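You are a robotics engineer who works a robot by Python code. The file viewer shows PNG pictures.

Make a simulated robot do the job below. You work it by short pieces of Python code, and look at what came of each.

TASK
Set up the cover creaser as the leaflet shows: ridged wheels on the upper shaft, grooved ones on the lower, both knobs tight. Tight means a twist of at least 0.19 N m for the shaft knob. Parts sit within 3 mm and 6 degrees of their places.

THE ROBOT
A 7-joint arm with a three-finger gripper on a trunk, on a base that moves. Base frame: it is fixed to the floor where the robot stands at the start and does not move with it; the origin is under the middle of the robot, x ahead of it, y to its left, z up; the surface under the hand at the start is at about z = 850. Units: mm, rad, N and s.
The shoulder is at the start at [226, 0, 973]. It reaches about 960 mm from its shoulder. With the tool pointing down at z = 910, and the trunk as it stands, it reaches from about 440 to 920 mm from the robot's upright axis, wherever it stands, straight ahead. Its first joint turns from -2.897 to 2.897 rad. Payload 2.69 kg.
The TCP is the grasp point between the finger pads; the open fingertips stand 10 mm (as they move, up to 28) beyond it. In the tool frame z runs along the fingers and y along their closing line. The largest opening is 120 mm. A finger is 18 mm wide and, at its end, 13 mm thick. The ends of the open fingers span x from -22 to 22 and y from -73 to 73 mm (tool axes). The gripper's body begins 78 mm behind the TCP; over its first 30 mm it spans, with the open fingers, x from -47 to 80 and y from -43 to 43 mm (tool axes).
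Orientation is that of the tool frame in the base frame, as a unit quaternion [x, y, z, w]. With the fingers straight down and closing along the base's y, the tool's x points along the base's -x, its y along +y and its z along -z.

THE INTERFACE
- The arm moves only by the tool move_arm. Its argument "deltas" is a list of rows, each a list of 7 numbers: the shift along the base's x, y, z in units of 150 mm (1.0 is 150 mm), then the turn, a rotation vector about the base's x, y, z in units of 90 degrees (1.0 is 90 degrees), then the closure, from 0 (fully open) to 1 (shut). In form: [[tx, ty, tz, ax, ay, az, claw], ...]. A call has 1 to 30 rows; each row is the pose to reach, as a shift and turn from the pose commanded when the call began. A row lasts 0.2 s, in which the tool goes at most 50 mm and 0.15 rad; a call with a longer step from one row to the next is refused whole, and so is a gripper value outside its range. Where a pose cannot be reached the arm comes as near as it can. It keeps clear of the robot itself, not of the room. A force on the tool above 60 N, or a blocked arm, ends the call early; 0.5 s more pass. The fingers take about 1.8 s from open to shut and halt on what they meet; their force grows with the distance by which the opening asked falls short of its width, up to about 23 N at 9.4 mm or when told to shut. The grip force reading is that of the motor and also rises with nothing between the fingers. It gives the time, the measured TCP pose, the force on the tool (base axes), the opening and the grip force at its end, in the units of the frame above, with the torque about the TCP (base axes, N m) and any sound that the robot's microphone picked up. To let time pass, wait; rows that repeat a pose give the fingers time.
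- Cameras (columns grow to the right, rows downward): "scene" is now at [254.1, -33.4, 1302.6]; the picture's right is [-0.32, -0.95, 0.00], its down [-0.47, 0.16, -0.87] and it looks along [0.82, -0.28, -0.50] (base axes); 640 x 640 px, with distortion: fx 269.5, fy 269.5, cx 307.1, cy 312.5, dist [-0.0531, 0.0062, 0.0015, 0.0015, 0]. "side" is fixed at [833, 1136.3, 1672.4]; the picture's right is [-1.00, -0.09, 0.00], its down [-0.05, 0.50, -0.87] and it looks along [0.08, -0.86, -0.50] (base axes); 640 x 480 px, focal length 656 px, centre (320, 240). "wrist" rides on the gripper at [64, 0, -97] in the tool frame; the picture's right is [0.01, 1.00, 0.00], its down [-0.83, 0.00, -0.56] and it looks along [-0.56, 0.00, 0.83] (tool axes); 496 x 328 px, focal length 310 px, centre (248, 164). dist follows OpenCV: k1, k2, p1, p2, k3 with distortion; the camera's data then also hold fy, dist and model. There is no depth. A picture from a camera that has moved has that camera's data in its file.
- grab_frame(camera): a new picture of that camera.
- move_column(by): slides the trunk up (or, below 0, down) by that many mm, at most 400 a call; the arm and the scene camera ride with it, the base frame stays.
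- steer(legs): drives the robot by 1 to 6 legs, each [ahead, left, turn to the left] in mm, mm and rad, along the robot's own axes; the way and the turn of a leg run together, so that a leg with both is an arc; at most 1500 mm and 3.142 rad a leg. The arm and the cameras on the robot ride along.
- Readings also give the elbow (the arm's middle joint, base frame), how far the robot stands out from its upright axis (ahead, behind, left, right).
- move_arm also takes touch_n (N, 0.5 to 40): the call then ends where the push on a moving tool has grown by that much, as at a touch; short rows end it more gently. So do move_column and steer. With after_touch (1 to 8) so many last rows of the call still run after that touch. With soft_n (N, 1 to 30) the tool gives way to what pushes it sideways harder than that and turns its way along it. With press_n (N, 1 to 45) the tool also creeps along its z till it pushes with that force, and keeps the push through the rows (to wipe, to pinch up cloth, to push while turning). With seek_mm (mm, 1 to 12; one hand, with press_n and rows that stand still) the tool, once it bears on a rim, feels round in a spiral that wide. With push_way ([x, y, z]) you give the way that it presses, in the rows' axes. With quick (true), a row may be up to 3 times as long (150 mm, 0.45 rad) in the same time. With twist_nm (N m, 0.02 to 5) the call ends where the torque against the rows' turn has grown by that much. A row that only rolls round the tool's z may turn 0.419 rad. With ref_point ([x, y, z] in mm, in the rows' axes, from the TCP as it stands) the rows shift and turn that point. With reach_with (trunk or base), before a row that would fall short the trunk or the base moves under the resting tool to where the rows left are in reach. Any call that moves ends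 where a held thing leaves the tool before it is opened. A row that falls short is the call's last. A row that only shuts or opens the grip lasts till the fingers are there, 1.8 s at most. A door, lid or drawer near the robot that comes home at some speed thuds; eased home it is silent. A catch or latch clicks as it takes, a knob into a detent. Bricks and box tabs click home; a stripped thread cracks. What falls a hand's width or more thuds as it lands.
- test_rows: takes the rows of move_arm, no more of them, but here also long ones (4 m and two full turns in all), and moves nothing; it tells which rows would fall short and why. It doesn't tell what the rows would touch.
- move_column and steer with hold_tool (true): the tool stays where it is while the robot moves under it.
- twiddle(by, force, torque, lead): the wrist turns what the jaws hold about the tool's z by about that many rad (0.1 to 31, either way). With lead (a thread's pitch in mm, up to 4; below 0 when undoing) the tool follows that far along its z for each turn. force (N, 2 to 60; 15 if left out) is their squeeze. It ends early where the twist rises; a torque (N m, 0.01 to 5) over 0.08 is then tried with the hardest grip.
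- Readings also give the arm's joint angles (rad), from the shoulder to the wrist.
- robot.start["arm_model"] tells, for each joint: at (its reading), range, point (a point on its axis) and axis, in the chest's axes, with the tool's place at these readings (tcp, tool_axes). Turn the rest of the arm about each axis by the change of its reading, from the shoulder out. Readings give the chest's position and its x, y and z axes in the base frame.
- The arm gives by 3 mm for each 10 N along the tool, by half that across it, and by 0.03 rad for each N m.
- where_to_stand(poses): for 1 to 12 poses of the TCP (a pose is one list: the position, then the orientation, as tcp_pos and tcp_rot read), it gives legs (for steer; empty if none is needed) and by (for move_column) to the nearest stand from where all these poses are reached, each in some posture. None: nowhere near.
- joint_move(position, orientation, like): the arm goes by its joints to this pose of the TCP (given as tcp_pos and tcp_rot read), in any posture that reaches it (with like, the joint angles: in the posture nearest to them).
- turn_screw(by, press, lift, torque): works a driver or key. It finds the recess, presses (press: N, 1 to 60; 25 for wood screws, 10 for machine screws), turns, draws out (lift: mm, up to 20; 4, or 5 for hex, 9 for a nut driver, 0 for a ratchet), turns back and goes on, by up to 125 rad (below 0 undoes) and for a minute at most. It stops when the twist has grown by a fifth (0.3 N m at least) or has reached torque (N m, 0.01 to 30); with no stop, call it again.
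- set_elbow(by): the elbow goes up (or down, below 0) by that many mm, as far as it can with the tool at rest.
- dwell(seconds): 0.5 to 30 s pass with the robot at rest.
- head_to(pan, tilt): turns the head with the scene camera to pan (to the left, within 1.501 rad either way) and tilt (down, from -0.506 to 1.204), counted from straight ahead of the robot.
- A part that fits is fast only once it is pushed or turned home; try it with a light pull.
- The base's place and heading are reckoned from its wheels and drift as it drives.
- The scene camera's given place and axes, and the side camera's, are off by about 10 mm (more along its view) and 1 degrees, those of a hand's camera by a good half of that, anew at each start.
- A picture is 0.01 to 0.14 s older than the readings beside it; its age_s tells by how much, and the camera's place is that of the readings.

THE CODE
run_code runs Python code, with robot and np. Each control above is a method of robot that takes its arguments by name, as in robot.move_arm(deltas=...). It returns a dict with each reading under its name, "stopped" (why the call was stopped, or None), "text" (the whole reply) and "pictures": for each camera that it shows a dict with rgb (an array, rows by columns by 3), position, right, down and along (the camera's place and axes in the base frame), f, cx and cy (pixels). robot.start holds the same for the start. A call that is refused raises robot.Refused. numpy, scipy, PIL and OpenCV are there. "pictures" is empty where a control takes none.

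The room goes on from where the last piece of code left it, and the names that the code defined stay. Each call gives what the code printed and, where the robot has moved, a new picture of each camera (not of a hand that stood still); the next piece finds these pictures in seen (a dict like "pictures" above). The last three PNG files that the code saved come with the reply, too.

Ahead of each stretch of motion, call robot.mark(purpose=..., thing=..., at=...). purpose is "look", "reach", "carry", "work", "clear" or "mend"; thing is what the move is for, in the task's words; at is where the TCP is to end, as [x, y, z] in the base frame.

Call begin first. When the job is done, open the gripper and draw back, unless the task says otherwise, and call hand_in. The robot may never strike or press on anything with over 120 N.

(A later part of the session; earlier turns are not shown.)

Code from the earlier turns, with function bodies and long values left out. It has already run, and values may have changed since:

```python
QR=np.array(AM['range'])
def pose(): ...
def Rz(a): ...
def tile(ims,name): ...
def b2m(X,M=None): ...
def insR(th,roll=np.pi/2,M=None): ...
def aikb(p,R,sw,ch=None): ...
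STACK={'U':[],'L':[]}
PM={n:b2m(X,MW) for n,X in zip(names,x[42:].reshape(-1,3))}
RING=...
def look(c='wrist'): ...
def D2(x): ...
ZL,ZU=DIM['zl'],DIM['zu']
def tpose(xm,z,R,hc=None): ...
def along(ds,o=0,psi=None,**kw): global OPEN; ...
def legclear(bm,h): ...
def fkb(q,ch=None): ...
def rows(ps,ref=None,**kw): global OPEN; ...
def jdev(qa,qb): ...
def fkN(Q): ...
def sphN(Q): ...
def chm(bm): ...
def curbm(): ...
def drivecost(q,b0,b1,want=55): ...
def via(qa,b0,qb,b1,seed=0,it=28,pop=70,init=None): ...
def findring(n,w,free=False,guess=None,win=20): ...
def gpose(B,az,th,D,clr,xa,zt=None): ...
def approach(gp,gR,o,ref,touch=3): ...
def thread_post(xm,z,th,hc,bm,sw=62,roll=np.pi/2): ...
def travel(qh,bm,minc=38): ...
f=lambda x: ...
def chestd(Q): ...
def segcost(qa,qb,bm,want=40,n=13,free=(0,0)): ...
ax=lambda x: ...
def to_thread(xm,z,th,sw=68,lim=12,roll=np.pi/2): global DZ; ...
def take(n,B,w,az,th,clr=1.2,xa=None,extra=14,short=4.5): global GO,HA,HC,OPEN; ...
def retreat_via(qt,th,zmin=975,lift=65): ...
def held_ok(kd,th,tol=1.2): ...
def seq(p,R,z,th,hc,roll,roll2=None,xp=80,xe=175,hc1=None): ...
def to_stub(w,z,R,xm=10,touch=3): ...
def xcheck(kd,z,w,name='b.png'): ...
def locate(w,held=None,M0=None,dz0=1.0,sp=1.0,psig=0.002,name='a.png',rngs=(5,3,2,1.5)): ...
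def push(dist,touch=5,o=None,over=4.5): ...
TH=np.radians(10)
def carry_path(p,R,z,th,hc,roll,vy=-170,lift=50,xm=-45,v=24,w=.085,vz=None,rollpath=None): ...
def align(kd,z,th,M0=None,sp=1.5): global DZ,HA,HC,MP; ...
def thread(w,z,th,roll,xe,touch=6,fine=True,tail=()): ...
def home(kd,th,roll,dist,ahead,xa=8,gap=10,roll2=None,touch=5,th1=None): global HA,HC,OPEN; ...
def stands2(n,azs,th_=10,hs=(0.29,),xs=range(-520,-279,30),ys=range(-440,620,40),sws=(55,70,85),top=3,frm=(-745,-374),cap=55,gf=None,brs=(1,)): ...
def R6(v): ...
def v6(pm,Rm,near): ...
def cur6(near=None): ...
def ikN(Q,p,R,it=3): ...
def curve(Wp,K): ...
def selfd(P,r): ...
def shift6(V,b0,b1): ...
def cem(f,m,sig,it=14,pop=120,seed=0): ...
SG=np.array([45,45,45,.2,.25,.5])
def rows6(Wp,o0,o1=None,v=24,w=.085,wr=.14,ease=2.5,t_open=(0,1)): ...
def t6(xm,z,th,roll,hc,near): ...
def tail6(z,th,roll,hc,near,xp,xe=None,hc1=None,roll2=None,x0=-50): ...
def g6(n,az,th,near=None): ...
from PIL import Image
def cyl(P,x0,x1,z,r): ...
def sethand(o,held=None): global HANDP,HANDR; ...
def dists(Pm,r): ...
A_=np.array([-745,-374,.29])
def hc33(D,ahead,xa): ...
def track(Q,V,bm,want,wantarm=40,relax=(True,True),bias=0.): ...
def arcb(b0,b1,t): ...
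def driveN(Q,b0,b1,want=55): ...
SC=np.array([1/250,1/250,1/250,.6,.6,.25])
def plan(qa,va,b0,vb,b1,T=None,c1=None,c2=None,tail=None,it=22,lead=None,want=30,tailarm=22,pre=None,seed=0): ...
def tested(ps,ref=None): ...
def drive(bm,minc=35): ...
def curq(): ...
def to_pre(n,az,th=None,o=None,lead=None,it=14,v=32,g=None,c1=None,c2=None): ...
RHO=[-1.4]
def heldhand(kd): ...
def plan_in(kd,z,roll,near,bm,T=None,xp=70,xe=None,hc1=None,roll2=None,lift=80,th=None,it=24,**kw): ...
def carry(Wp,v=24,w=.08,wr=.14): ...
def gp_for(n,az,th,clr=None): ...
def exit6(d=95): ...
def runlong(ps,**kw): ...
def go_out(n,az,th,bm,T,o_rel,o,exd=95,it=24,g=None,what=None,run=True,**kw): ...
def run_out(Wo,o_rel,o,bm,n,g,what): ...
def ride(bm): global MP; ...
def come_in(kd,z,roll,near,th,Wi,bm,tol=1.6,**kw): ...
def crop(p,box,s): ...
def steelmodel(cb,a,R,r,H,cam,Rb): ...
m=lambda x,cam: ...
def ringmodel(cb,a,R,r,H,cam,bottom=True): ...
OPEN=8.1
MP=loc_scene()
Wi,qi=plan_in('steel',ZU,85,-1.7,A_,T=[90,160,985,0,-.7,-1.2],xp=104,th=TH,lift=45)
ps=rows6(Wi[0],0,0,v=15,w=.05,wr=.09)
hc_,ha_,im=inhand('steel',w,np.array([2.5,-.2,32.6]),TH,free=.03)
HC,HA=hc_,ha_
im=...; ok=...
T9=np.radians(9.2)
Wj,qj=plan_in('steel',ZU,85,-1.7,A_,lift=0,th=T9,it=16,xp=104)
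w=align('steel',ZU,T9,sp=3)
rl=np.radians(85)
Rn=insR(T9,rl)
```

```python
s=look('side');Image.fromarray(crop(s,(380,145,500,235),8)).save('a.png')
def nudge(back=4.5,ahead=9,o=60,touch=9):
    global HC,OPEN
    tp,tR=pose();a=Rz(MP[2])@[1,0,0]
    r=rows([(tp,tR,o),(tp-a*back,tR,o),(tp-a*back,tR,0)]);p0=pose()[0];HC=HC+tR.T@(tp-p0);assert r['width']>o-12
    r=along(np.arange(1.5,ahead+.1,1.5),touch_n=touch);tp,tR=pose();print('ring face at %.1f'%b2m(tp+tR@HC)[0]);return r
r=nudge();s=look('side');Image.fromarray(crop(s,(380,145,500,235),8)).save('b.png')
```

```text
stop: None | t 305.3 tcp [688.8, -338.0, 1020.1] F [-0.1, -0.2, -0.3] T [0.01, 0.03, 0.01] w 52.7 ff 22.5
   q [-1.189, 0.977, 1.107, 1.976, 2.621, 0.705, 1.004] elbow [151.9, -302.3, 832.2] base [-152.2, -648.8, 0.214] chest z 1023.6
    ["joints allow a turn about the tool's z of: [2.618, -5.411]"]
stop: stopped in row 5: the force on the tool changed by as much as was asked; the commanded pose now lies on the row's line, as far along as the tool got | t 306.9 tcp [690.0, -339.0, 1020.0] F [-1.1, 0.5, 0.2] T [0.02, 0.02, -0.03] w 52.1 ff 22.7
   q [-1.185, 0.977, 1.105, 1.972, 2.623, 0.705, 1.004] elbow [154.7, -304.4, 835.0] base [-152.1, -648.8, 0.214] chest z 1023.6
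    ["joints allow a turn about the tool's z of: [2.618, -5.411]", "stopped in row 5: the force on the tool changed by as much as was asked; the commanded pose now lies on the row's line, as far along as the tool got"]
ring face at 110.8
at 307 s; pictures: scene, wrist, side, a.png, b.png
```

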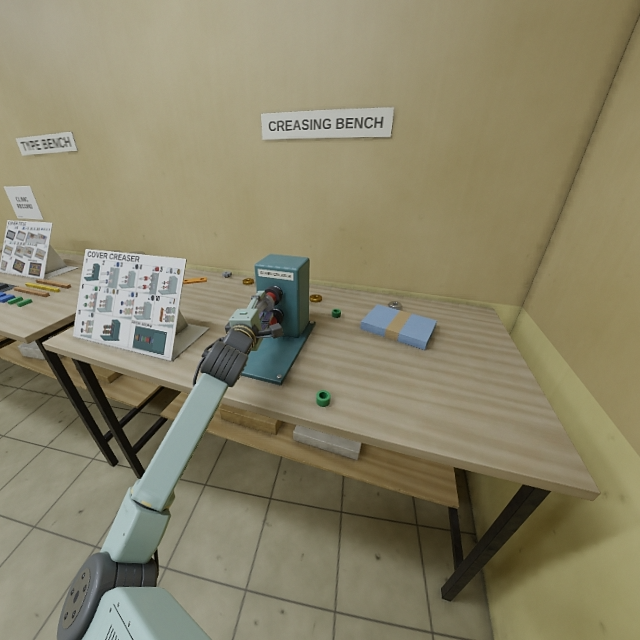

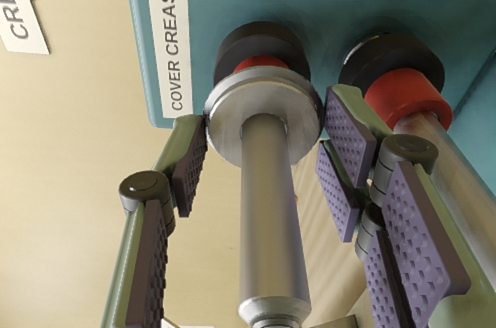

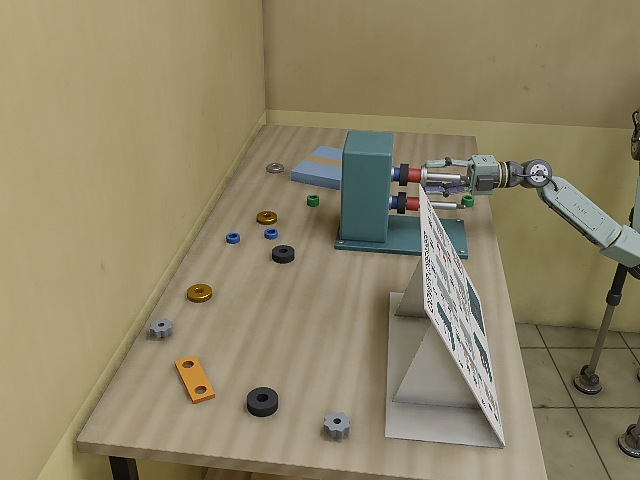

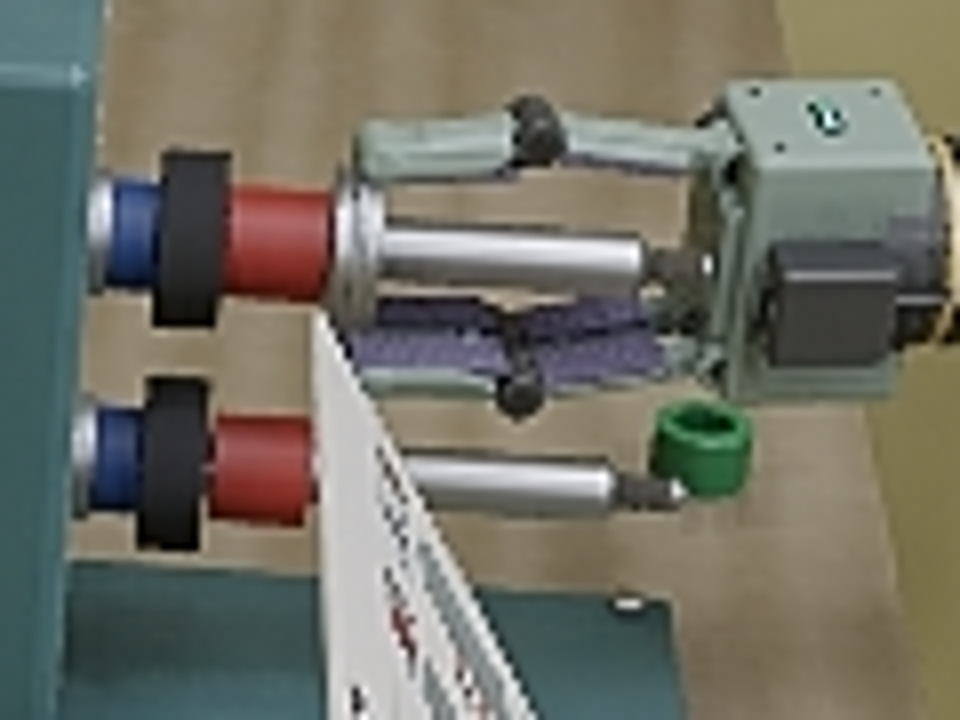

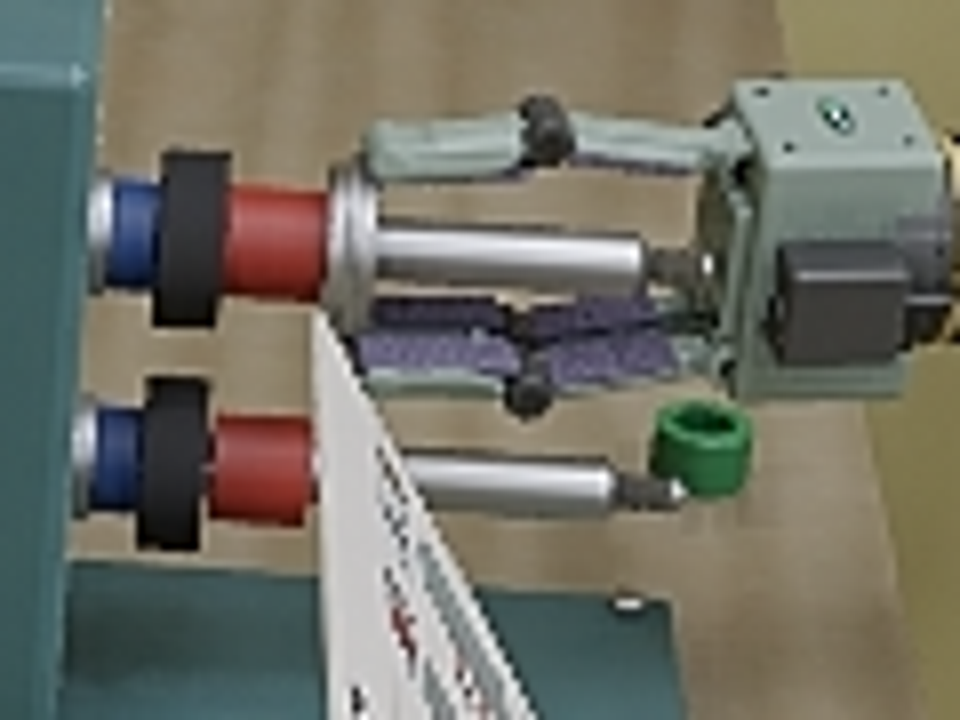

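```python
STACK['U'].append((14,28));RING['brass']=(27,10,12.2)
PM['brass2']=np.array([561,320,863.]);PM['knobA']=np.array([594,454,872.]);PM['plate']=np.array([499,578,858.])
def stands3(n,azs,th_=10,hs=(0.29,0,-.29),xs=range(-420,-279,20),ys=range(-480,400,25),sws=(60,70,80,90),top=5,cap=60,gf=None,q2max=1.93,pref=None,q7=.1):
    C=[];Q=[]
    for az in azs:
        gp,gR=(gf or gp_for)(n,np.radians(az),np.radians(th_));gpm=b2m(gp);gRm=Rz(-MP[2])@gR
        for h in hs:
          for bx in xs:
            if legclear((bx,0),h)<22: continue
            for by in ys:
                ch=chm((bx,by,h))
                if not 480<np.linalg.norm(gpm-235*gRm[:,2]-ch[0]-ch[1]@[100,0,0])<686: continue
                for sw in sws:
                    for q in aikb(gpm,gRm,np.radians(sw),ch):
                        if q[1]<q2max and np.minimum(q-QR[:,0],QR[:,1]-q).min()>q7: C.append((az,h,bx,by,sw));Q.append(q)
    if not Q: print(n,'none');return []
    P,r,_=sphN(np.array(Q));Pm=np.array([p@chm((c[2],c[3],c[1]))[1].T+chm((c[2],c[3],c[1]))[0] for p,c in zip(P,C)]);d=dists(Pm,r)
    arm=d[:,:22].min(1);hand=d[:,22:37].min(1);sc=np.minimum(arm,cap)+np.minimum(hand,25)+(0 if pref is None else np.array([pref(c) for c in C]))
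    np.set_printoptions(precision=2)
    for i in np.argsort(-sc)[:top]: print(n,'az,h,bx,by,sw',C[i],'arm %.0f (%d) hand %.0f'%(arm[i],d[i,:22].argmin(),hand[i]),Q[i])
    return C,Q,arm
sethand(68)
_=stands3('brass1',[-30,0,30,60,90],hs=(0.29,0),sws=(62,68,74,80),top=8)
_=stands3('brass1',[0,30,60,90],hs=(0.29,0),sws=(-62,-70,-80,-90),top=6)
```

```text
brass1 az,h,bx,by,sw (90, 0, -300, 70, 68) arm 28 (6) hand 103 [-0.45  1.92  1.78  1.41 -1.85 -1.57 -2.47]
brass1 az,h,bx,by,sw (90, 0, -300, 70, 68) arm 28 (6) hand 103 [-0.45  1.92  1.78  1.41  1.29  1.57  0.67]
brass1 az,h,bx,by,sw (90, 0, -320, 70, 68) arm 26 (16) hand 103 [-0.4   1.91  1.8   1.31 -1.84 -1.58 -2.42]
brass1 az,h,bx,by,sw (90, 0, -320, 70, 68) arm 26 (16) hand 103 [-0.4   1.91  1.8   1.31  1.3   1.58  0.72]
brass1 az,h,bx,by,sw (90, 0, -300, 45, 68) arm 25 (1) hand 103 [-0.5   1.93  1.77  1.43  1.3   1.57  0.7 ]
brass1 az,h,bx,by,sw (90, 0, -300, 45, 68) arm 25 (1) hand 103 [-0.5   1.93  1.77  1.43 -1.84 -1.57 -2.45]
brass1 az,h,bx,by,sw (90, 0, -300, 70, 80) arm 25 (6) hand 103 [-0.46  1.79  1.61  1.41  1.45  1.71  0.64]
brass1 az,h,bx,by,sw (90, 0, -300, 70, 80) arm 25 (6) hand 103 [-0.46  1.79  1.61  1.41 -1.69 -1.71 -2.5 ]
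brass1 az,h,bx,by,sw (30, 0, -300, -380, -90) arm 94 (12) hand 103 [ 0.06  1.68 -1.5   1.22 -1.6   1.54 -2.5 ]
brass1 az,h,bx,by,sw (30, 0, -300, -405, -70) arm 93 (12) hand 103 [-0.03  1.87 -1.8   1.14 -1.31  1.35 -2.53]
brass1 az,h,bx,by,sw (30, 0, -300, -405, -70) arm 93 (12) hand 103 [-0.03  1.87 -1.8   1.14  1.83 -1.35  0.61]
brass1 az,h,bx,by,sw (30, 0, -300, -405, -80) arm 94 (12) hand 103 [-0.01  1.77 -1.65  1.14 -1.46  1.44 -2.51]
brass1 az,h,bx,by,sw (30, 0, -300, -405, -80) arm 94 (12) hand 103 [-0.01  1.77 -1.65  1.14  1.68 -1.44  0.63]
brass1 az,h,bx,by,sw (30, 0, -300, -405, -90) arm 94 (12) hand 103 [-0.01  1.68 -1.5   1.14 -1.6   1.54 -2.51]
at 307 s; pictures: none, as the robot has not moved
```

```python
RING['plate']=(16,10,6);RING['knob']=(21,5,20)
import time;t0=time.time()
for n,ys in(('green1',range(-480,-200,40)),('steelF',range(-480,-200,40)),('brass2',range(0,420,30)),('blue2',range(-480,420,30)),('blueF',range(-480,420,30)),('black2',range(-200,420,30))):
    for sg in(1,-1):
        stands3(n,[0,45,90] if sg>0 else [0,-45,-90,45],hs=(0,),xs=range(-480,-279,30),ys=ys,sws=(sg*68,sg*80),top=1,cap=80)
print(time.time()-t0)
```

```text
green1 az,h,bx,by,sw (90, 0, -420, -480, 68) arm 82 (15) hand 89 [-0.96  1.87  1.85  1.04 -1.79 -1.5  -1.6 ]
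green1 az,h,bx,by,sw (45, 0, -300, -480, -80) arm 76 (20) hand 75 [ 0.24  1.8  -1.57  1.66  1.7  -1.41  0.65]
steelF az,h,bx,by,sw (0, 0, -390, -480, 68) arm 112 (21) hand 81 [-0.65  1.85  1.86  0.94  1.21  1.34  2.9 ]
steelF az,h,bx,by,sw (-45, 0, -300, -440, -80) arm 91 (20) hand 77 [ 0.5   1.79 -1.62  1.39 -1.52  1.58 -1.47]
brass2 az,h,bx,by,sw (0, 0, -300, 120, 68) arm -24 (8) hand 71 [-0.91  1.89  1.82  1.21 -1.92 -1.3  -0.24]
brass2 az,h,bx,by,sw (0, 0, -360, 270, -68) arm 24 (9) hand 71 [ 0.42  1.87 -1.85  1.03  1.87 -1.35  0.57]
blue2 az,h,bx,by,sw (90, 0, -360, -30, 68) arm 13 (15) hand 104 [-0.7   1.91  1.79  1.32 -1.81 -1.54 -2.14]
blue2 az,h,bx,by,sw (45, 0, -300, -300, -80) arm 57 (13) hand 100 [ 0.12  1.79 -1.62  1.34  1.72 -1.41  0.43]
blueF az,h,bx,by,sw (45, 0, -360, 0, 68) arm 29 (3) hand 59 [-0.55  1.86  1.86  0.98  1.33  1.44  1.97]
blueF az,h,bx,by,sw (45, 0, -300, -210, -80) arm 64 (16) hand 59 [ 0.11  1.77 -1.66  1.03  1.76 -1.42  0.13]
black2 az,h,bx,by,sw (0, 0, -360, -170, 68) arm 45 (12) hand 71 [-1.21  1.92  1.79  1.35 -1.95 -1.27 -0.07]
black2 az,h,bx,by,sw (-45, 0, -450, 400, -68) arm 46 (16) hand 94 [ 0.85  1.87 -1.85  1.05  1.83 -1.39  0.94]
5.179974317550659
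at 307 s; pictures: none, as the robot has not moved
```

```python
for n in('black3','plate','knobA','knobB'):
    for sg in(1,-1):
        stands3(n,[0,45,-45,-90,90],hs=(0,),xs=range(-480,-279,30),ys=list(range(120,330,30))+list(range(500,1060,40)),sws=(sg*68,sg*80),top=2,cap=80)
```

```text
black3 az,h,bx,by,sw (-90, 0, -420, 860, 80) arm 151 (1) hand 103 [-0.39  1.79  1.61  1.39  1.25  1.42 -2.56]
black3 az,h,bx,by,sw (-90, 0, -420, 900, 68) arm 156 (1) hand 103 [-0.27  1.91  1.79  1.33 -2.06 -1.3   0.6 ]
black3 az,h,bx,by,sw (90, 0, -300, 120, -80) arm 29 (5) hand 103 [-0.25  1.77 -1.65  1.11  1.82 -1.42 -0.21]
black3 az,h,bx,by,sw (45, 0, -300, 120, -80) arm 26 (5) hand 103 [-0.27  1.78 -1.64  1.18 -1.46  1.44 -2.48]
plate az,h,bx,by,sw (-45, 0, -300, 860, 80) arm 122 (21) hand 104 [-0.25  1.79  1.62  1.35  1.4   1.4   2.83]
plate az,h,bx,by,sw (-45, 0, -300, 820, 68) arm 123 (21) hand 104 [-0.34  1.93  1.77  1.43  1.23  1.27  2.89]
plate az,h,bx,by,sw (45, 0, -300, 150, -80) arm 16 (5) hand 104 [-0.18  1.76 -1.68  0.89  1.73 -1.44  0.28]
plate az,h,bx,by,sw (45, 0, -300, 150, -80) arm 16 (5) hand 104 [-0.18  1.76 -1.68  0.89 -1.41  1.44 -2.86]
knobA az,h,bx,by,sw (-45, 0, -300, 700, 80) arm -0 (4) hand 19 [-0.12  1.76  1.68  0.89 -1.79 -1.43  0.03]
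knobA az,h,bx,by,sw (0, 0, -300, 700, 80) arm -8 (4) hand 38 [-0.08  1.76  1.67  0.9  -1.65 -1.49 -0.82]
knobA az,h,bx,by,sw (45, 0, -300, 210, -80) arm 10 (4) hand 19 [ 0.12  1.76 -1.68  0.89  1.79 -1.43 -0.03]
knobA az,h,bx,by,sw (0, 0, -300, 210, -80) arm 2 (4) hand 38 [ 0.08  1.76 -1.67  0.9  -1.49  1.49 -2.32]
knobB az,h,bx,by,sw (-90, 0, -480, 660, 80) arm 62 (20) hand 35 [-1.04  1.81  1.55  1.81  1.21  1.42 -2.33]
knobB az,h,bx,by,sw (-90, 0, -480, 660, 80) arm 62 (21) hand 34 [-1.04  1.81  1.55  1.81 -1.94 -1.42  0.81]
knobB az,h,bx,by,sw (90, 0, -300, 120, -80) arm 14 (5) hand 19 [-0.32  1.79 -1.62  1.38  1.77 -1.4   0.13]
knobB az,h,bx,by,sw (90, 0, -300, 120, -68) arm 5 (6) hand 19 [-0.34  1.92 -1.78  1.38  1.94 -1.27  0.09]
at 307 s; pictures: none, as the robot has not moved
```

```python
RHO[0]=-1.75; sethand(64); va=cur6(RHO[0]); print(va,curbm())
e1=va+[-25,0,0,0,0,0];e2=np.array([-10,-110,1035,*va[3:]]);e2[3:5]=[.1,-1.4];Wx=np.array([va,e1,e1+[-30,-45,3,0,0,0],e2])
Q,c,i=track(curq()[None],curve(Wx[None],18),curbm(),30);qe=Q[0];print(qe,{k:round(float(v[0]),2) for k,v in i.items()})
rs=np.random.RandomState(0);C=[]
for k in range(1500):
    v=np.array([rs.uniform(-80,120),rs.uniform(-420,-150),rs.uniform(1000,1150),rs.uniform(-.4,.4),rs.uniform(-1.5,-.7),rs.uniform(-1.8,-.6)]);sw=rs.uniform(-160,-105)
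    for q in aikb(v[:3],R6(v)[0],np.radians(sw),chm(curbm())):
        if q[5]<-.3 and q[1]>0 and np.minimum(q-QR[:,0],QR[:,1]-q).min()>.25:
            c,info=segcost(qe,q,curbm(),want=45);C.append((c,v,sw,q,info))
C.sort(key=lambda a:a[0]);print(len(C))
for a in C[:10]: print('%.2f'%a[0],a[1],round(a[2]),a[3],a[4])
```

```text
[  74.3    -2.48 1020.      0.25   -1.53   -1.82] [-741.63 -375.8     0.29]
[-1.26  0.97  1.1   2.34  2.5   1.07  0.85] {'arm': 124.64, 'hand': 7.38, 'short': 7.64, 'mg': 0.21, 'self': 63.64, 'len': 147.26, 'step': 0.05}
497
16.31 [  67.6  -233.89 1011.18   -0.16   -1.49   -1.73] -158 [ 0.68  0.58 -0.76  2.24 -0.34 -1.34 -1.32] (90, 400, 0, 1136, 121)
16.43 [  55.25 -182.61 1081.55   -0.17   -1.48   -0.95] -160 [ 0.35  0.74 -0.53  2.19 -0.41 -1.55 -0.63] (80, 406, 0, 1108, 121)
16.56 [  51.57 -322.95 1135.06    0.39   -1.48   -1.57] -154 [ 1.03  0.88 -0.58  2.24  0.59 -1.28 -1.01] (50, 405, 0, 1128, 121)
16.72 [  55.73 -401.19 1120.57   -0.25   -1.38   -0.76] -160 [ 0.84  0.87 -0.44  2.23  0.12 -1.61 -0.62] (52, 408, 0, 1153, 121)
16.73 [ -10.76 -375.08 1123.45    0.4    -1.23   -1.22] -157 [ 1.14  0.95 -0.44  2.28  0.93 -1.59 -0.65] (47, 405, 0, 1176, 121)
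16.88 [ 112.1  -204.28 1011.7     0.24   -1.45   -1.52] -152 [ 0.81  0.71 -0.82  2.11  0.06 -1.16 -0.88] (62, 411, 0, 1151, 121)
16.99 [  54.14 -179.51 1145.32   -0.3    -1.44   -0.84] -151 [ 0.34  0.99 -0.58  2.09 -0.39 -1.75 -0.55] (45, 406, 0, 1176, 121)
17.14 [  61.16 -252.21 1144.73    0.12   -1.39   -1.61] -155 [ 0.65  0.98 -0.49  2.19  0.21 -1.64 -1.13] (43, 413, 0, 1167, 121)
17.19 [  50.6  -327.04 1082.33    0.25   -1.42   -0.84] -158 [ 0.97  0.76 -0.57  2.29  0.45 -1.37 -0.4 ] (66, 418, 0, 1123, 121)
17.19 [  98.47 -383.86 1031.31   -0.06   -1.45   -1.46] -156 [ 1.05  0.69 -0.7   2.17  0.19 -1.22 -1.16] (69, 416, 0, 1137, 121)
at 307 s; pictures: none, as the robot has not moved
```

```python
bB=np.array([-300,-390,0.]);sethand(68);g,pre=g6('brass1',30,TH)
qpre=[q for q in aikb(pre[:3],R6(pre)[0],np.radians(-75),chm(bB)) if q[5]<0][0];print(qpre)
def segN(Qa,Qb,bm,want=45,n=11):
    t=np.linspace(0,1,n)[None,:,None];Q=Qa[:,None]+(Qb-Qa)[:,None]*t;N=len(Q);P,r,tp=sphN(Q.reshape(-1,7));cp,cR=chm(bm);d=dists(P@cR.T+cp,r).reshape(N,n,-1).min(2);sd=selfd(P,r).reshape(N,n).min(1);tp=tp.reshape(N,n,3)
    a=tp[:,:1];dd=tp[:,-1:]-a;u=np.clip(((tp-a)*dd).sum(2)/((dd*dd).sum(2)+1e-6),0,1);dev=np.linalg.norm(tp-a-u[...,None]*dd,axis=2).max(1);sink=np.minimum(tp[:,0,2],tp[:,-1,2])-tp[:,:,2].min(1);ln=np.linalg.norm(np.diff(tp,axis=1),axis=2).sum(1)
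    mg=np.minimum(Qb-QR[:,0],QR[:,1]-Qb).min(1)
    c=ln/400+np.linalg.norm((Qb-Qa)*[1,1,.7,.7,.4,.5,.3],axis=1)*.5+.1*np.clip(want-d[:,1:].min(1),0,None)+.1*np.clip(15-sd,0,None)+.05*(np.clip(dev-140,0,None)+np.clip(sink-25,0,None))+20*np.clip(.22-mg,0,None)
    return c,np.c_[d[:,1:].min(1),sd,dev,sink,ln]
b0=curbm();qa=curq()
def f(X,rep=False):
    N=len(X);W_=np.concatenate([np.tile(np.array([va,e1+[-15,0,0,0,0,0]]),(N,1,1)),X[:,None,:6]],1);Qe,c0,i0=track(np.tile(qa,(N,1)),curve(W_,10),b0,35,relax=(True,False))
    c1,i1=segN(Qe,X[:,6:13],b0);c2,i2=segN(X[:,6:13],X[:,13:],b0);cd,dd=driveN(X[:,13:],b0,bB);c3,i3=segN(X[:,13:],np.tile(qpre,(N,1)),bB,want=30)
    if rep: print('exit',X[0,:6],Qe[0],{k:round(float(v[0]),2) for k,v in i0.items()});print('M',X[0,6:13],i1[0],'\nB',X[0,13:],i2[0],'drive',dd,'to pre',i3[0]);return Qe[0]
    return c0+c1+c2+cd+c3
m0=np.r_[0,-100,1050,.1,-1.6,-1.9,[-.3,.9,0,1.4,2.2,0,.7],[.2,1.75,-1.4,1.4,1.7,-1.3,.5]]
x,c=cem(f,m0,np.r_[SG,[.25]*14],it=45,pop=200);print(c);qe=f(x[None],True);XS=x
for q in (qe,x[6:13],x[13:]): p,R=fkb(q);print(b2m(p),R[:,2])
```

```text
[ 0.04  1.9  -1.66  1.19  1.81 -1.47  0.62]
4.528871855846617
exit [  36.47  -78.76 1157.93    0.01   -2.34   -4.99] [-0.54  0.54  0.37  1.95  1.66  0.22 -0.86] {'arm': 76.12, 'hand': 9.1, 'short': 5.63, 'mg': 0.24, 'self': 74.64, 'len': 171.07, 'step': 0.42}
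M [-0.12  0.8  -0.01  1.73  1.48 -0.8  -0.68] [ 46.04 126.28  40.54   0.   215.47] 
B [ 0.16  1.45 -0.49  1.25  1.58 -1.49  0.19] [ 45.37 111.43  28.84   0.   110.27] drive [64.26] to pre [ 59.51  75.06  81.63   0.   329.6 ]
[  39.21  -77.02 1150.54] [ 0.72 -0.05  0.7 ]
[ -25.38   98.19 1196.33] [0.18 0.83 0.53]
[ -50.3   144.11 1193.8 ] [-0.09  0.92 -0.39]
at 307 s; pictures: none, as the robot has not moved
```

```python
def angN(Qa,Qb,n=9):
    t=np.linspace(0,1,n)[None,:,None];Q=Qa[:,None]+(Qb-Qa)[:,None]*t;R=fkN(Q.reshape(-1,7))[1].reshape(len(Q),n,3,3)
    return np.arccos(np.clip((np.einsum('nkij,nkij->nk',R[:,1:],R[:,:-1])-1)/2,-1,1)).sum(1)
def f(X,rep=False):
    N=len(X);W_=np.concatenate([np.tile(np.array([va,e1+[-15,0,0,0,0,0]]),(N,1,1)),X[:,None,:6]],1);Qe,c0,i0=track(np.tile(qa,(N,1)),curve(W_,10),b0,35,relax=(True,False))
    Qp=np.tile(qpre,(N,1));c1,i1=segN(Qe,X[:,6:13],b0);c2,i2=segN(X[:,6:13],X[:,13:],b0);cd,dd=driveN(X[:,13:],b0,bB);c3,i3=segN(X[:,13:],Qp,bB,want=30)
    an=np.c_[np.linalg.norm(X[:,3:6]-va[3:],axis=1),angN(Qe,X[:,6:13]),angN(X[:,6:13],X[:,13:]),angN(X[:,13:],Qp)]
    if rep: print('exit',X[0,:6],Qe[0],{k:round(float(v[0]),2) for k,v in i0.items()});print('M',X[0,6:13],i1[0],'\nB',X[0,13:],i2[0],'drive',dd,'to pre',i3[0],'angles',an[0]);return Qe[0]
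    return c0+c1+c2+cd+c3+.5*an.sum(1)+.6*an[:,0]+3*np.clip(X[:,15]+1.1,0,None)
best=None
for seed,Mq in enumerate(([-.3,.7,0,1.6,2.2,0,.7],[-.3,.6,0,1.8,1.2,-.3,-.3],[0,.8,-.4,1.5,2.0,-.3,.3])):
    m0=np.r_[0,-100,1050,.1,-1.6,-1.9,Mq,[.4,1.7,-1.4,1.4,1.7,-1.2,.3]]
    x,c=cem(f,m0,np.r_[SG*[1,1,1,1,1,.4],[.25]*14],it=50,pop=200,seed=seed);print('cost',c);qe=f(x[None],True)
    for q in (qe,x[6:13],x[13:]): p,R=fkb(q);print('   ',b2m(p),R[:,2])
    if best is None or c<best[0]: best=(c,x)
XS=best[1]
```

```text
cost 7.649233587958059
exit [  77.99  -69.95 1067.3     0.19   -1.7    -2.  ] [-1.03  0.84  0.98  2.05  2.76  0.69  0.8 ] {'arm': 126.42, 'hand': 8.64, 'short': 6.24, 'mg': 0.1, 'self': 72.56, 'len': 99.38, 'step': 0.05}
M [-0.13  0.8  -0.34  1.58  2.59 -0.15  0.9 ] [ 45.36  93.92 118.88   0.   398.15] 
B [ 0.27  1.62 -1.1   1.07  2.61 -0.97  0.75] [ 45.6   95.35  66.     0.   206.27] drive [56.98] to pre [ 59.51  75.06  66.99   0.   315.93] angles [0.25 1.39 1.42 1.64]
    [  80.73  -68.21 1059.9 ] [0.99 0.03 0.14]
    [ -11.47  166.11 1196.82] [0.36 0.56 0.75]
    [ -62.75  214.77 1199.62] [-0.3   0.95 -0.02]
cost 7.639290170858694
exit [  87.08  -75.86 1069.42    0.18   -1.67   -1.96] [-1.01  0.88  0.99  2.03  2.77  0.72  0.81] {'arm': 126.34, 'hand': 8.67, 'short': 6.2, 'mg': 0.09, 'self': 72.95, 'len': 106.57, 'step': 0.06}
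M [-0.12  0.86 -0.41  1.58  2.26  0.33  1.31] [ 45.1   97.95 107.35   0.   361.07] 
B [ 0.28  1.62 -1.1   1.08  2.51 -0.87  1.02] [ 48.37  95.9   65.18   0.   238.06] drive [55.81] to pre [ 59.51  75.06  67.77   0.   317.31] angles [0.21 1.12 1.6  1.77]
    [  89.81  -74.11 1062.02] [0.99 0.03 0.11]
    [  53.71  152.63 1184.55] [0.69 0.4  0.61]
    [ -34.79  222.42 1194.59] [-0.18  0.98 -0.02]
cost 7.621697463165274
exit [  90.25  -75.59 1072.09    0.17   -1.7    -2.02] [-0.98  0.86  0.96  2.02  2.77  0.69  0.77] {'arm': 122.64, 'hand': 7.2, 'short': 6.18, 'mg': 0.1, 'self': 73.12, 'len': 108.47, 'step': 0.06}
M [-0.13  0.8  -0.37  1.6   2.06  0.36  1.57] [ 46.49  99.94  93.42   0.   311.02] 
B [ 0.29  1.61 -1.1   1.1   2.49 -0.85  1.03] [ 45.06  95.58  57.79   0.   254.32] drive [55.19] to pre [ 59.51  75.06  67.36   0.   318.35] angles [0.27 0.94 1.7  1.78]
    [  92.99  -73.84 1064.69] [0.99 0.02 0.14]
    [  65.6   124.28 1167.02] [0.72 0.31 0.62]
    [ -29.42  218.56 1195.19] [-0.15  0.99 -0.02]
at 307 s; pictures: none, as the robot has not moved
```

```python
def f(X,rep=False):
    N=len(X);W_=np.concatenate([np.tile(np.array([va,e1+[-25,0,0,0,0,0]]),(N,1,1)),X[:,None,:6]],1);Qe,c0,i0=track(np.tile(qa,(N,1)),curve(W_,10),b0,35,relax=(True,False))
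    Qp=np.tile(qpre,(N,1));c1,i1=segN(Qe,X[:,6:13],b0,want=85);c2,i2=segN(X[:,6:13],X[:,13:],b0,want=85);cd,dd=driveN(X[:,13:],b0,bB,want=65);c3,i3=segN(X[:,13:],Qp,bB,want=30)
    an=np.c_[np.linalg.norm(X[:,3:6]-va[3:],axis=1),angN(Qe,X[:,6:13]),angN(X[:,6:13],X[:,13:]),angN(X[:,13:],Qp)]
    if rep: print('exit',X[0,:6],Qe[0],{k:round(float(v[0]),2) for k,v in i0.items()});print('M',X[0,6:13],i1[0],'\nB',X[0,13:],i2[0],'drive',dd,'to pre',i3[0],'angles',an[0]);return Qe[0]
    return c0+c1+c2+cd+c3*1.5+.5*an.sum(1)+.6*an[:,0]+.5*an[:,3]+3*np.clip(X[:,15]+1.2,0,None)
best=None
for seed,Mq in enumerate(([.1,.7,0,1.6,2.2,0,.7],[.2,.8,-.4,1.5,2.0,-.3,.3])):
    m0=np.r_[20,-170,1050,.1,-1.6,-1.9,Mq,[.6,1.7,-1.4,1.3,1.7,-1.2,.3]]
    x,c=cem(f,m0,np.r_[SG*[1,1,1,1,1,.4],[.25]*14],it=60,pop=200,seed=seed);print('cost',c);qe=f(x[None],True)
    for q in (qe,x[6:13],x[13:]): p,R=fkb(q);print('   ',b2m(p),R[:,2])
    if best is None or c<best[0]: best=(c,x)
XS=best[1]
```

```text
cost 9.100953844748437
exit [  56.35 -114.71 1091.37    0.13   -1.68   -1.98] [-1.01  0.87  0.97  2.18  2.77  0.84  0.73] {'arm': 128.49, 'hand': 8.87, 'short': 6.09, 'mg': 0.1, 'self': 70.71, 'len': 149.52, 'step': 0.07}
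M [-0.29  1.05 -0.38  1.31  1.81  0.01  1.27] [ 85.    97.46 137.87   0.   546.42] 
B [ 0.11  1.92 -1.2   0.98  2.08 -1.27  0.68] [ 85.39  72.77 132.85   0.   314.78] drive [65.1] to pre [ 59.51  72.77  19.79   0.   263.45] angles [0.25 1.67 2.05 0.83]
    [  59.09 -112.96 1083.97] [0.99 0.   0.11]
    [ -20.39  287.94 1238.83] [0.41 0.63 0.65]
    [-108.49  251.11 1182.82] [-0.09  0.77 -0.63]
cost 9.113824525440977
exit [  53.14 -112.18 1090.24    0.13   -1.68   -1.99] [-1.02  0.86  0.97  2.18  2.76  0.83  0.73] {'arm': 128.51, 'hand': 8.86, 'short': 6.11, 'mg': 0.1, 'self': 70.43, 'len': 147.08, 'step': 0.06}
M [-0.3   1.08 -0.31  1.29  2.06 -0.19  0.91] [ 85.29  95.68 137.12   0.   551.18] 
B [ 0.15  1.89 -1.2   0.93  2.1  -1.22  0.52] [ 85.53  74.42 119.61   0.   304.71] drive [65.17] to pre [ 59.51  74.42  22.33   0.   262.04] angles [0.25 1.8  1.93 0.87]
    [  55.88 -110.44 1082.84] [0.99 0.   0.12]
    [ -36.4   283.77 1259.85] [0.28 0.68 0.68]
    [ -59.43  234.98 1182.3 ] [-0.04  0.81 -0.58]
at 307 s; pictures: none, as the robot has not moved
```

```python
def f(X,rep=False):
    N=len(X);W_=np.concatenate([np.tile(np.array([va,e1+[-25,0,0,0,0,0]]),(N,1,1)),X[:,None,:6]],1);Qe,c0,i0=track(np.tile(qa,(N,1)),curve(W_,10),b0,35,relax=(True,False))
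    Qp=np.tile(qpre,(N,1));c1,i1=segN(Qe,X[:,6:13],b0,want=75);c2,i2=segN(X[:,6:13],X[:,13:],b0,want=75);cd,dd=driveN(X[:,13:],b0,bB,want=60);c3,i3=segN(X[:,13:],Qp,bB,want=30)
    an=np.c_[np.linalg.norm(X[:,3:6]-va[3:],axis=1),angN(Qe,X[:,6:13]),angN(X[:,6:13],X[:,13:]),angN(X[:,13:],Qp)]
    if rep: print('exit',X[0,:6],Qe[0],{k:round(float(v[0]),2) for k,v in i0.items()});print('M',X[0,6:13],i1[0],'\nB',X[0,13:],i2[0],'drive',dd,'to pre',i3[0],'angles',an[0]);return Qe[0]
    return c0+c1+c2+cd+c3+1.*an.sum(1)+(i0['len']+i1[:,4]+i2[:,4]+i3[:,4])/150+3*np.clip(X[:,15]+1.2,0,None)
RES=[]
for seed,Mq in enumerate(([.1,.6,0,1.7,.3,-.5,-1.2],[.3,.7,-.5,1.7,.8,-.5,-.7],[-.4,.7,.4,1.7,0,-.4,-1.7])):
    m0=np.r_[60,-170,1120,.1,-1.85,-1.9,Mq,[.7,1.7,-1.4,1.3,1.5,-1.2,0]]
    x,c=cem(f,m0,np.r_[SG*[1,1,1,1,1,.4],[.22]*14],it=70,pop=200,seed=seed);print('cost',c);qe=f(x[None],True)
    for q in (qe,x[6:13],x[13:]): p,R=fkb(q);print('   ',b2m(p),R[:,2])
    RES.append((c,x))
```

```text
cost 17.162492912997426
exit [ -34.43  -51.14 1077.58    0.15   -2.12   -3.08] [-1.25  0.45  0.97  2.19  2.13  0.27  0.52] {'arm': 124.85, 'hand': 8.52, 'short': 7.24, 'mg': 0.24, 'self': 63.46, 'len': 135.97, 'step': 0.17}
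M [-0.34  0.75 -0.31  1.58  0.3  -0.02  1.9 ] [ 74.98  64.88  71.37   0.   364.34] 
B [ 0.2   1.88 -1.2   1.12  1.88 -1.1   0.84] [ 75.    74.49 107.27   0.   231.56] drive [60.45] to pre [ 59.51  74.49  22.36   0.   256.59] angles [1.39 1.13 1.6  0.91]
    [ -31.69  -49.39 1070.18] [ 0.85 -0.01  0.53]
    [ -66.27  259.6  1148.05] [0.43 0.63 0.64]
    [ -58.68  241.95 1175.  ] [ 0.13  0.8  -0.58]
cost 17.28607751389902
exit [ -27.2   -54.08 1076.79    0.08   -2.08   -2.91] [-1.26  0.49  0.99  2.18  2.15  0.31  0.58] {'arm': 128.51, 'hand': 8.54, 'short': 7.02, 'mg': 0.24, 'self': 62.4, 'len': 131.57, 'step': 0.15}
M [-0.42  0.6  -0.17  1.77  0.87  0.06  1.62] [ 75.06  64.12  54.7    0.   293.07] 
B [ 0.21  1.83 -1.2   1.09  2.3  -1.07  0.7 ] [ 75.07  79.38 115.     0.   319.55] drive [60.17] to pre [ 59.51  75.06  34.28   0.   274.77] angles [1.23 0.88 1.71 1.13]
    [ -24.46  -52.33 1069.39] [ 0.87 -0.03  0.49]
    [ -87.07  190.41 1150.27] [0.47 0.49 0.74]
    [-107.42  248.23 1187.09] [-0.2   0.89 -0.41]
cost 17.20392740245597
exit [ -33.59  -51.19 1077.31    0.27   -2.13   -3.15] [-1.19  0.4   0.92  2.19  2.26  0.26  0.45] {'arm': 119.19, 'hand': 8.51, 'short': 7.31, 'mg': 0.24, 'self': 65.12, 'len': 135.24, 'step': 0.15}
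M [-0.33  0.76 -0.32  1.64  0.26 -0.06  2.03] [ 75.25  71.76  64.79   0.   363.03] 
B [ 0.22  1.88 -1.2   1.19  2.02 -1.05  0.91] [ 75.12  74.78 101.02   0.   223.7 ] drive [60.03] to pre [ 59.51  74.78  25.27   0.   263.09] angles [1.45 1.07 1.54 0.99]
    [ -30.86  -49.44 1069.91] [0.84 0.04 0.55]
    [ -85.95  257.09 1166.87] [0.41 0.64 0.65]
    [-104.4   251.29 1179.91] [-0.    0.84 -0.54]
at 307 s; pictures: none, as the robot has not moved
```

```python
f0=f
def f2(X):
    cp,cR=chm(b0);yM=(fkN(X[:,6:13])[0]@cR.T+cp)[:,1];yB=(fkN(X[:,13:])[0]@cR.T+cp)[:,1]
    return f0(X)+8*np.clip(X[:,11]+.35,0,None)+(np.clip(yM-60,0,None)+np.clip(yB-60,0,None))/120
R2=[]
for seed in (0,1):
    m0=RES[seed][1].copy();m0[11]=-.4;m0[6]+=.3;m0[13]+=.3
    x,c=cem(f2,m0,np.r_[SG*[1,1,1,1,1,.4],[.2]*14],it=70,pop=200,seed=seed);print('cost',c);qe=f0(x[None],True)
    for q in (qe,x[6:13],x[13:]): p,R=fkb(q);print('   ',b2m(p),R[:,2])
    R2.append((c,x))
```

```text
cost 18.55994403316077
exit [  -8.55  -87.73 1107.23   -0.02   -2.27   -3.  ] [-1.16  0.56  1.03  2.11  2.07  0.04  0.53] {'arm': 92.35, 'hand': 8.78, 'short': 6.24, 'mg': 0.24, 'self': 66.45, 'len': 155.48, 'step': 0.2}
M [-0.48  0.77  0.14  1.9  -0.15 -0.35  2.31] [ 75.01  74.27  31.75   0.   230.25] 
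B [ 0.46  1.81 -0.9   1.28  1.75 -1.52  0.82] [ 75.01  72.57 139.38   0.   342.77] drive [60.2] to pre [ 59.51  72.57  21.45   0.   300.91] angles [1.41 0.83 2.14 0.74]
    [  -5.81  -85.98 1099.83] [ 0.76 -0.06  0.64]
    [  -1.87   61.81 1251.16] [0.67 0.31 0.67]
    [ -23.49   61.97 1191.84] [ 0.18  0.67 -0.72]
cost 17.875562428700373
exit [ -21.99  -84.25 1098.8     0.18   -2.32   -3.08] [-1.18  0.49  1.06  2.13  2.2  -0.04  0.52] {'arm': 81.94, 'hand': 8.67, 'short': 6.36, 'mg': 0.23, 'self': 66.53, 'len': 155.41, 'step': 0.21}
M [-0.3   1.12  0.51  1.58  1.44 -1.72  0.9 ] [ 75.04  72.08  38.85   0.   247.19] 
B [ 0.35  1.7  -0.74  1.13  1.96 -1.7   0.59] [ 75.22  86.7   92.01   0.   208.81] drive [59.99] to pre [ 59.51  75.06  35.94   0.   306.15] angles [1.48 1.81 1.07 0.85]
    [ -19.25  -82.5  1091.4 ] [ 0.73 -0.    0.69]
    [ -72.47   27.21 1226.51] [-0.23  0.94  0.25]
    [ -69.26   61.71 1196.7 ] [-0.22  0.75 -0.63]
at 307 s; pictures: none, as the robot has not moved
```

```python
def planx(qa,lead,b0,mids,T,c2,vb,b1,tail,goal,it=40,pop=160,seed=0,want=40,K=34):
    b0=np.array(b0,float);b1=np.array(b1,float);k=len(mids)+1;m=np.r_[np.ravel(mids),T,c2];sig=np.tile(SG*[1.3,1.3,1.3,1.3,1.3,1],k+1)
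    def ctrl(X):
        N=len(X);X=X.reshape(N,-1,6);return np.concatenate([np.tile(lead,(N,1,1)),X[:,:k]],1),np.concatenate([shift6(X[:,k-1:k],b0,b1),X[:,k:],np.tile(vb,(N,1,1))],1)
    def f(X,rep=False):
        W_=ctrl(X);Q,c,i1=track(np.tile(qa,(len(X),1)),curve(W_[0],K),b0,want,relax=(True,False));qs=[Q[0]];c=c+goal(Q)
        for w in W_: c=c+.5*np.linalg.norm(np.diff(w,axis=1)*SC,axis=2).sum(1)+.15*(np.linalg.norm(np.diff(w,2,axis=1)*SC,axis=2)**2).sum(1)
        cd,dd=driveN(Q,b0,b1);Q,c2_,i2=track(Q,curve(W_[1],16),b1,30,relax=(False,True));qs.append(Q[0]);Q,c3,i3=track(Q,np.tile(tail,(len(X),1,1)),b1,-200,30,relax=(False,False));qs.append(Q[0])
        if rep:
            for o in(i1,{'drive':dd},i2,i3): print('  ',{k:round(float(v[0]),2) for k,v in o.items()})
            print('   q',*qs);return qs
        return c+cd+c2_+c3
    x,c=cem(f,m,sig,it,pop,seed);print('plan cost %.2f'%c);np.set_printoptions(precision=2);qs=f(x[None],True);W_=[w[0] for w in ctrl(x[None])]
    for w in W_: print('   ctrl',[[round(float(v),1 if j>2 else None) for j,v in enumerate(a)] for a in w[1:]])
    return c,W_,qs
goal=lambda Q:4*np.clip(Q[:,2]+1.0,0,None)+4*np.clip(Q[:,5]+.6,0,None)
PX=[];t0=time.time()
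for az,seed in((0,0),(0,1),(30,2)):
    g,pre=g6('brass1',az,TH,near=-2*np.pi-np.radians(az))
    PX.append(planx(curq(),np.array([va,e1+[-25,0,0,0,0,0]]),b0,[[-30,-110,1080,.1,-2.1,-3.0],[0,-100,1200,.6,-2.2,-4.5],[20,-60,1180,.9,-1.2,-5.4]],[40,-60,1100,.5,-.5,-6.0],[500,-150,1020,.2,-.3,-6.3],pre,bB,np.array([pre+(g-pre)*u for u in(.5,1)]),goal,seed=seed)+(az,))
print(time.time()-t0)
```

```text
plan cost 18.51
   {'arm': 86.81, 'hand': 8.49, 'short': 7.72, 'mg': 0.2, 'self': 5.93, 'len': 313.57, 'step': 0.44}
   {'drive': 62.09}
   {'arm': 47.79, 'hand': 59.32, 'short': 0.0, 'mg': 0.09, 'self': 4.44, 'len': 328.09, 'step': 0.12}
   {'arm': 3.03, 'hand': 2.2, 'short': 26.97, 'mg': 0.13, 'self': 9.01, 'len': 58.0, 'step': 0.04}
   q [-1.61  1.89  0.98  1.73 -2.09 -1.13  1.86] [-1.15  2.05  1.93  1.13 -2.18 -1.31  0.14] [-1.12  1.97  1.98  1.14 -2.13 -1.22  0.12]
   ctrl [[24, -2, 1020, 0.3, -1.5, -1.8], [-25, -56, 1099, 0.1, -2.3, -3.8], [-25, -48, 1135, 0.5, -2.3, -4.6], [-23, -19, 1163, 0.8, -1.5, -5.3], [-110, 9, 1208, -0.1, -0.9, -4.4]]
   ctrl [[469, -103, 987, -0.6, -0.3, -5.4], [479, -30, 939, 0.0, -0.2, -6.3]]
plan cost 19.09
   {'arm': 85.78, 'hand': 8.52, 'short': 7.36, 'mg': 0.2, 'self': 6.89, 'len': 303.47, 'step': 0.48}
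   {'drive': 61.63}
   {'arm': 47.16, 'hand': 59.32, 'short': 0.0, 'mg': 0.09, 'self': 4.01, 'len': 343.48, 'step': 0.07}
   {'arm': 2.39, 'hand': 2.2, 'short': 27.61, 'mg': 0.13, 'self': 9.37, 'len': 58.0, 'step': 0.04}
   q [-1.67  1.91  1.14  1.98 -1.94 -0.64  1.03] [-1.15  2.04  1.92  1.13 -2.17 -1.31  0.13] [-1.13  1.96  1.97  1.14 -2.12 -1.23  0.12]
   ctrl [[24, -2, 1020, 0.3, -1.5, -1.8], [-20, -70, 1103, -0.1, -2.4, -3.4], [7, -28, 1138, 0.4, -2.0, -4.7], [34, -10, 1142, 0.6, -1.7, -5.5], [-62, -32, 1169, -0.1, -1.2, -5.0]]
   ctrl [[540, -190, 999, -0.6, -0.6, -5.6], [479, -30, 939, 0.0, -0.2, -6.3]]
plan cost 12.41
   {'arm': 31.93, 'hand': 8.12, 'short': 14.74, 'mg': 0.07, 'self': 63.82, 'len': 689.64, 'step': 0.34}
   {'drive': 53.51}
   {'arm': 98.64, 'hand': 59.32, 'short': 0.0, 'mg': 0.11, 'self': 79.39, 'len': 321.17, 'step': 0.12}
   {'arm': 69.97, 'hand': 2.2, 'short': 0.0, 'mg': 0.3, 'self': 102.22, 'len': 58.0, 'step': 0.04}
   q [ 0.49  1.74 -0.84  1.64  1.2  -1.94  2.3 ] [ 0.01  1.62 -1.25  1.19  1.39 -1.75  0.62] [ 0.01  1.55 -1.3   1.19  1.34 -1.67  0.62]
   ctrl [[24, -2, 1020, 0.3, -1.5, -1.8], [-30, -223, 1050, -0.5, -2.4, -3.9], [-33, -172, 1144, 1.2, -2.7, -5.1], [128, -121, 1348, 0.8, -1.3, -4.8], [-25, -31, 1165, 0.2, -0.6, -5.2]]
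   ctrl [[488, -197, 1077, 0.4, -0.6, -6.1], [481, -37, 939, 0.1, -0.2, -6.8]]
108.19191455841064
at 307 s; pictures: none, as the robot has not moved
```

```python
def legclear(bm,h):
    L=np.array([[125,145,0],[125,-145,0]])@Rz(h).T+[bm[0],bm[1],0];return -95-L[:,0].max()-22
sethand(68)
for az in (90,135,180,225,270):
    _=stands3('brass1',[az],hs=(0,),xs=range(-375,-264,10),ys=range(-40,130,10),sws=(66,70,74),top=1,q2max=1.92,q7=.15)
_=stands3('brass2',[-45,0,45,90],hs=(0,),xs=range(-395,-264,10),ys=range(100,330,10),sws=(-66,-74),top=4,q2max=1.92,q7=.15)
_=stands3('knobA',[0,30],hs=(0,),xs=range(-335,-264,10),ys=range(100,330,10),sws=(-66,-74,-85),top=3,q2max=1.92,q7=.15)
```

```text
brass1 az,h,bx,by,sw (90, 0, -305, 60, 70) arm 30 (7) hand 103 [-0.46  1.9   1.75  1.39  1.32  1.59  0.69]
brass1 az,h,bx,by,sw (135, 0, -305, 70, 66) arm 40 (6) hand 85 [-0.39  1.92  1.84  1.24  1.15  1.62  0.01]
brass1 az,h,bx,by,sw (180, 0, -315, 60, 66) arm 38 (7) hand 74 [-0.41  1.9   1.86  1.15 -2.1  -1.6   2.48]
brass1 az,h,bx,by,sw (225, 0, -335, 30, 66) arm 33 (2) hand 85 [-0.51  1.9   1.86  1.14 -2.17 -1.5   1.81]
brass1 az,h,bx,by,sw (270, 0, -355, 0, 66) arm 24 (8) hand 103 [-0.61  1.91  1.85  1.21  1.    1.36 -2.07]
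brass2 az,h,bx,by,sw (-45, 0, -355, 210, -66) arm 34 (8) hand 52 [ 0.2   1.85 -1.91  0.87 -1.31  1.48 -1.74]
brass2 az,h,bx,by,sw (-45, 0, -355, 210, -66) arm 34 (8) hand 52 [ 0.2   1.85 -1.91  0.87  1.83 -1.48  1.41]
brass2 az,h,bx,by,sw (0, 0, -375, 250, -66) arm 32 (6) hand 71 [ 0.32  1.86 -1.9   0.9   1.91 -1.35  0.53]
brass2 az,h,bx,by,sw (0, 0, -375, 250, -66) arm 32 (6) hand 71 [ 0.32  1.86 -1.9   0.9  -1.23  1.35 -2.61]
knobA az,h,bx,by,sw (0, 0, -275, 140, -66) arm 42 (20) hand 38 [-0.08  1.85 -1.91  0.85 -1.27  1.4  -2.26]
knobA az,h,bx,by,sw (0, 0, -275, 140, -66) arm 42 (21) hand 38 [-0.08  1.85 -1.91  0.85  1.87 -1.4   0.88]
knobA az,h,bx,by,sw (0, 0, -275, 150, -66) arm 41 (4) hand 38 [-0.05  1.86 -1.9   0.89 -1.28  1.4  -2.25]
at 307 s; pictures: none, as the robot has not moved
```

```python
_=stands3('brass1',[-30],hs=(0,),xs=range(-360,-289,20),ys=range(-420,-280,20),sws=(-72,),top=4)
_=stands3('brass1',[-60],hs=(0,),xs=range(-360,-289,20),ys=range(-420,-280,20),sws=(-72,),top=2)
bB=np.array([-300,-370,0.]);g,pre=g6('brass1',-30,TH)
qpre=[q for q in aikb(pre[:3],R6(pre)[0],np.radians(-78),chm(bB)) if q[5]<0][0];print(qpre)
R3=[]
for seed,m0 in enumerate((RES[1][1].copy(),R2[0][1].copy(),R2[1][1].copy())):
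    m0[19]+=.8
    x,c=cem(f2,m0,np.r_[SG*[1,1,1,1,1,.4],[.22]*14],it=70,pop=200,seed=seed);print('cost',c);qe=f0(x[None],True)
    for q in (qe,x[6:13],x[13:]): p,R=fkb(q);print('   ',b2m(p),R[:,2])
    R3.append((c,x))
```

```text
brass1 az,h,bx,by,sw (-30, 0, -340, -300, -72) arm 61 (13) hand 103 [ 0.08  1.84 -1.77  1.11 -1.41  1.51 -1.61]
brass1 az,h,bx,by,sw (-30, 0, -340, -300, -72) arm 61 (13) hand 103 [ 0.08  1.84 -1.77  1.11  1.73 -1.51  1.53]
brass1 az,h,bx,by,sw (-30, 0, -320, -400, -72) arm 63 (13) hand 103 [-0.19  1.81 -1.81  0.87  1.73 -1.55  1.56]
brass1 az,h,bx,by,sw (-30, 0, -320, -400, -72) arm 63 (13) hand 103 [-0.19  1.81 -1.81  0.87 -1.41  1.55 -1.59]
brass1 az,h,bx,by,sw (-60, 0, -320, -340, -72) arm 63 (14) hand 103 [-0.09  1.82 -1.8   0.95  1.75 -1.62  2.05]
brass1 az,h,bx,by,sw (-60, 0, -320, -340, -72) arm 63 (14) hand 103 [-0.09  1.82 -1.8   0.95 -1.39  1.62 -1.1 ]
[-0.06  1.86 -1.64  1.07  1.68 -1.67  1.64]
cost 18.074406365752974
exit [  -7.66 -103.43 1105.26   -0.02   -2.34   -2.62] [-1.16  0.56  1.09  2.09  2.31 -0.09  0.7 ] {'arm': 74.62, 'hand': 8.77, 'short': 6.23, 'mg': 0.24, 'self': 64.83, 'len': 163.82, 'step': 0.2}
M [-0.28  1.13  0.42  1.6   1.42 -1.65  1.68] [ 75.2   74.67  62.4    0.   299.88] 
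B [ 0.44  1.65 -0.8   1.26  2.06 -1.55  1.72] [ 75.04  86.92  79.82   0.   207.18] drive [60.11] to pre [ 59.52  78.33  26.25   0.   294.49] angles [1.17 1.89 0.97 1.13]
    [  -4.92 -101.68 1097.86] [ 0.71 -0.06  0.7 ]
    [ -79.77   44.34 1242.91] [-0.2   0.95  0.24]
    [ -77.73   60.32 1191.45] [-0.22  0.81 -0.55]
cost 17.960253766995756
exit [ -15.66  -87.47 1105.84    0.     -2.32   -3.  ] [-1.24  0.6   1.15  2.11  2.03 -0.08  0.56] {'arm': 83.97, 'hand': 8.75, 'short': 6.27, 'mg': 0.24, 'self': 65.74, 'len': 157.92, 'step': 0.25}
M [-0.46  0.62  0.05  1.99 -0.51 -0.35  2.77] [ 75.07  66.86  28.2    0.   194.07] 
B [ 0.27  1.73 -0.83  1.47  0.96 -1.79  1.85] [ 75.01  86.07 125.15   0.   278.18] drive [60.5] to pre [ 59.52  78.33  24.39   0.   306.45] angles [1.44 0.75 1.95 0.83]
    [ -12.92  -85.72 1098.44] [ 0.73 -0.06  0.68]
    [ -24.33   61.61 1196.23] [0.7  0.28 0.65]
    [   1.73   68.41 1195.58] [ 0.67  0.31 -0.67]
cost 17.865639923478223
exit [  -9.34  -96.58 1105.12    0.07   -2.34   -2.81] [-1.13  0.52  1.05  2.1   2.29 -0.06  0.62] {'arm': 76.66, 'hand': 8.75, 'short': 6.25, 'mg': 0.24, 'self': 66.06, 'len': 160.05, 'step': 0.2}
M [-0.19  1.22  0.41  1.5   1.36 -1.78  1.51] [ 74.99  76.95  46.53   0.   287.49] 
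B [ 0.33  1.82 -0.84  1.12  1.86 -1.78  1.57] [ 83.2   76.56  93.57   0.   219.03] drive [60.06] to pre [ 59.52  76.56  20.03   0.   290.87] angles [1.28 2.   1.14 0.74]
    [  -6.6   -94.83 1097.72] [ 0.72 -0.03  0.69]
    [ -49.11   14.45 1241.4 ] [-0.16  0.98  0.1 ]
    [ -71.32   61.72 1191.93] [-0.09  0.59 -0.8 ]
at 307 s; pictures: none, as the robot has not moved
```

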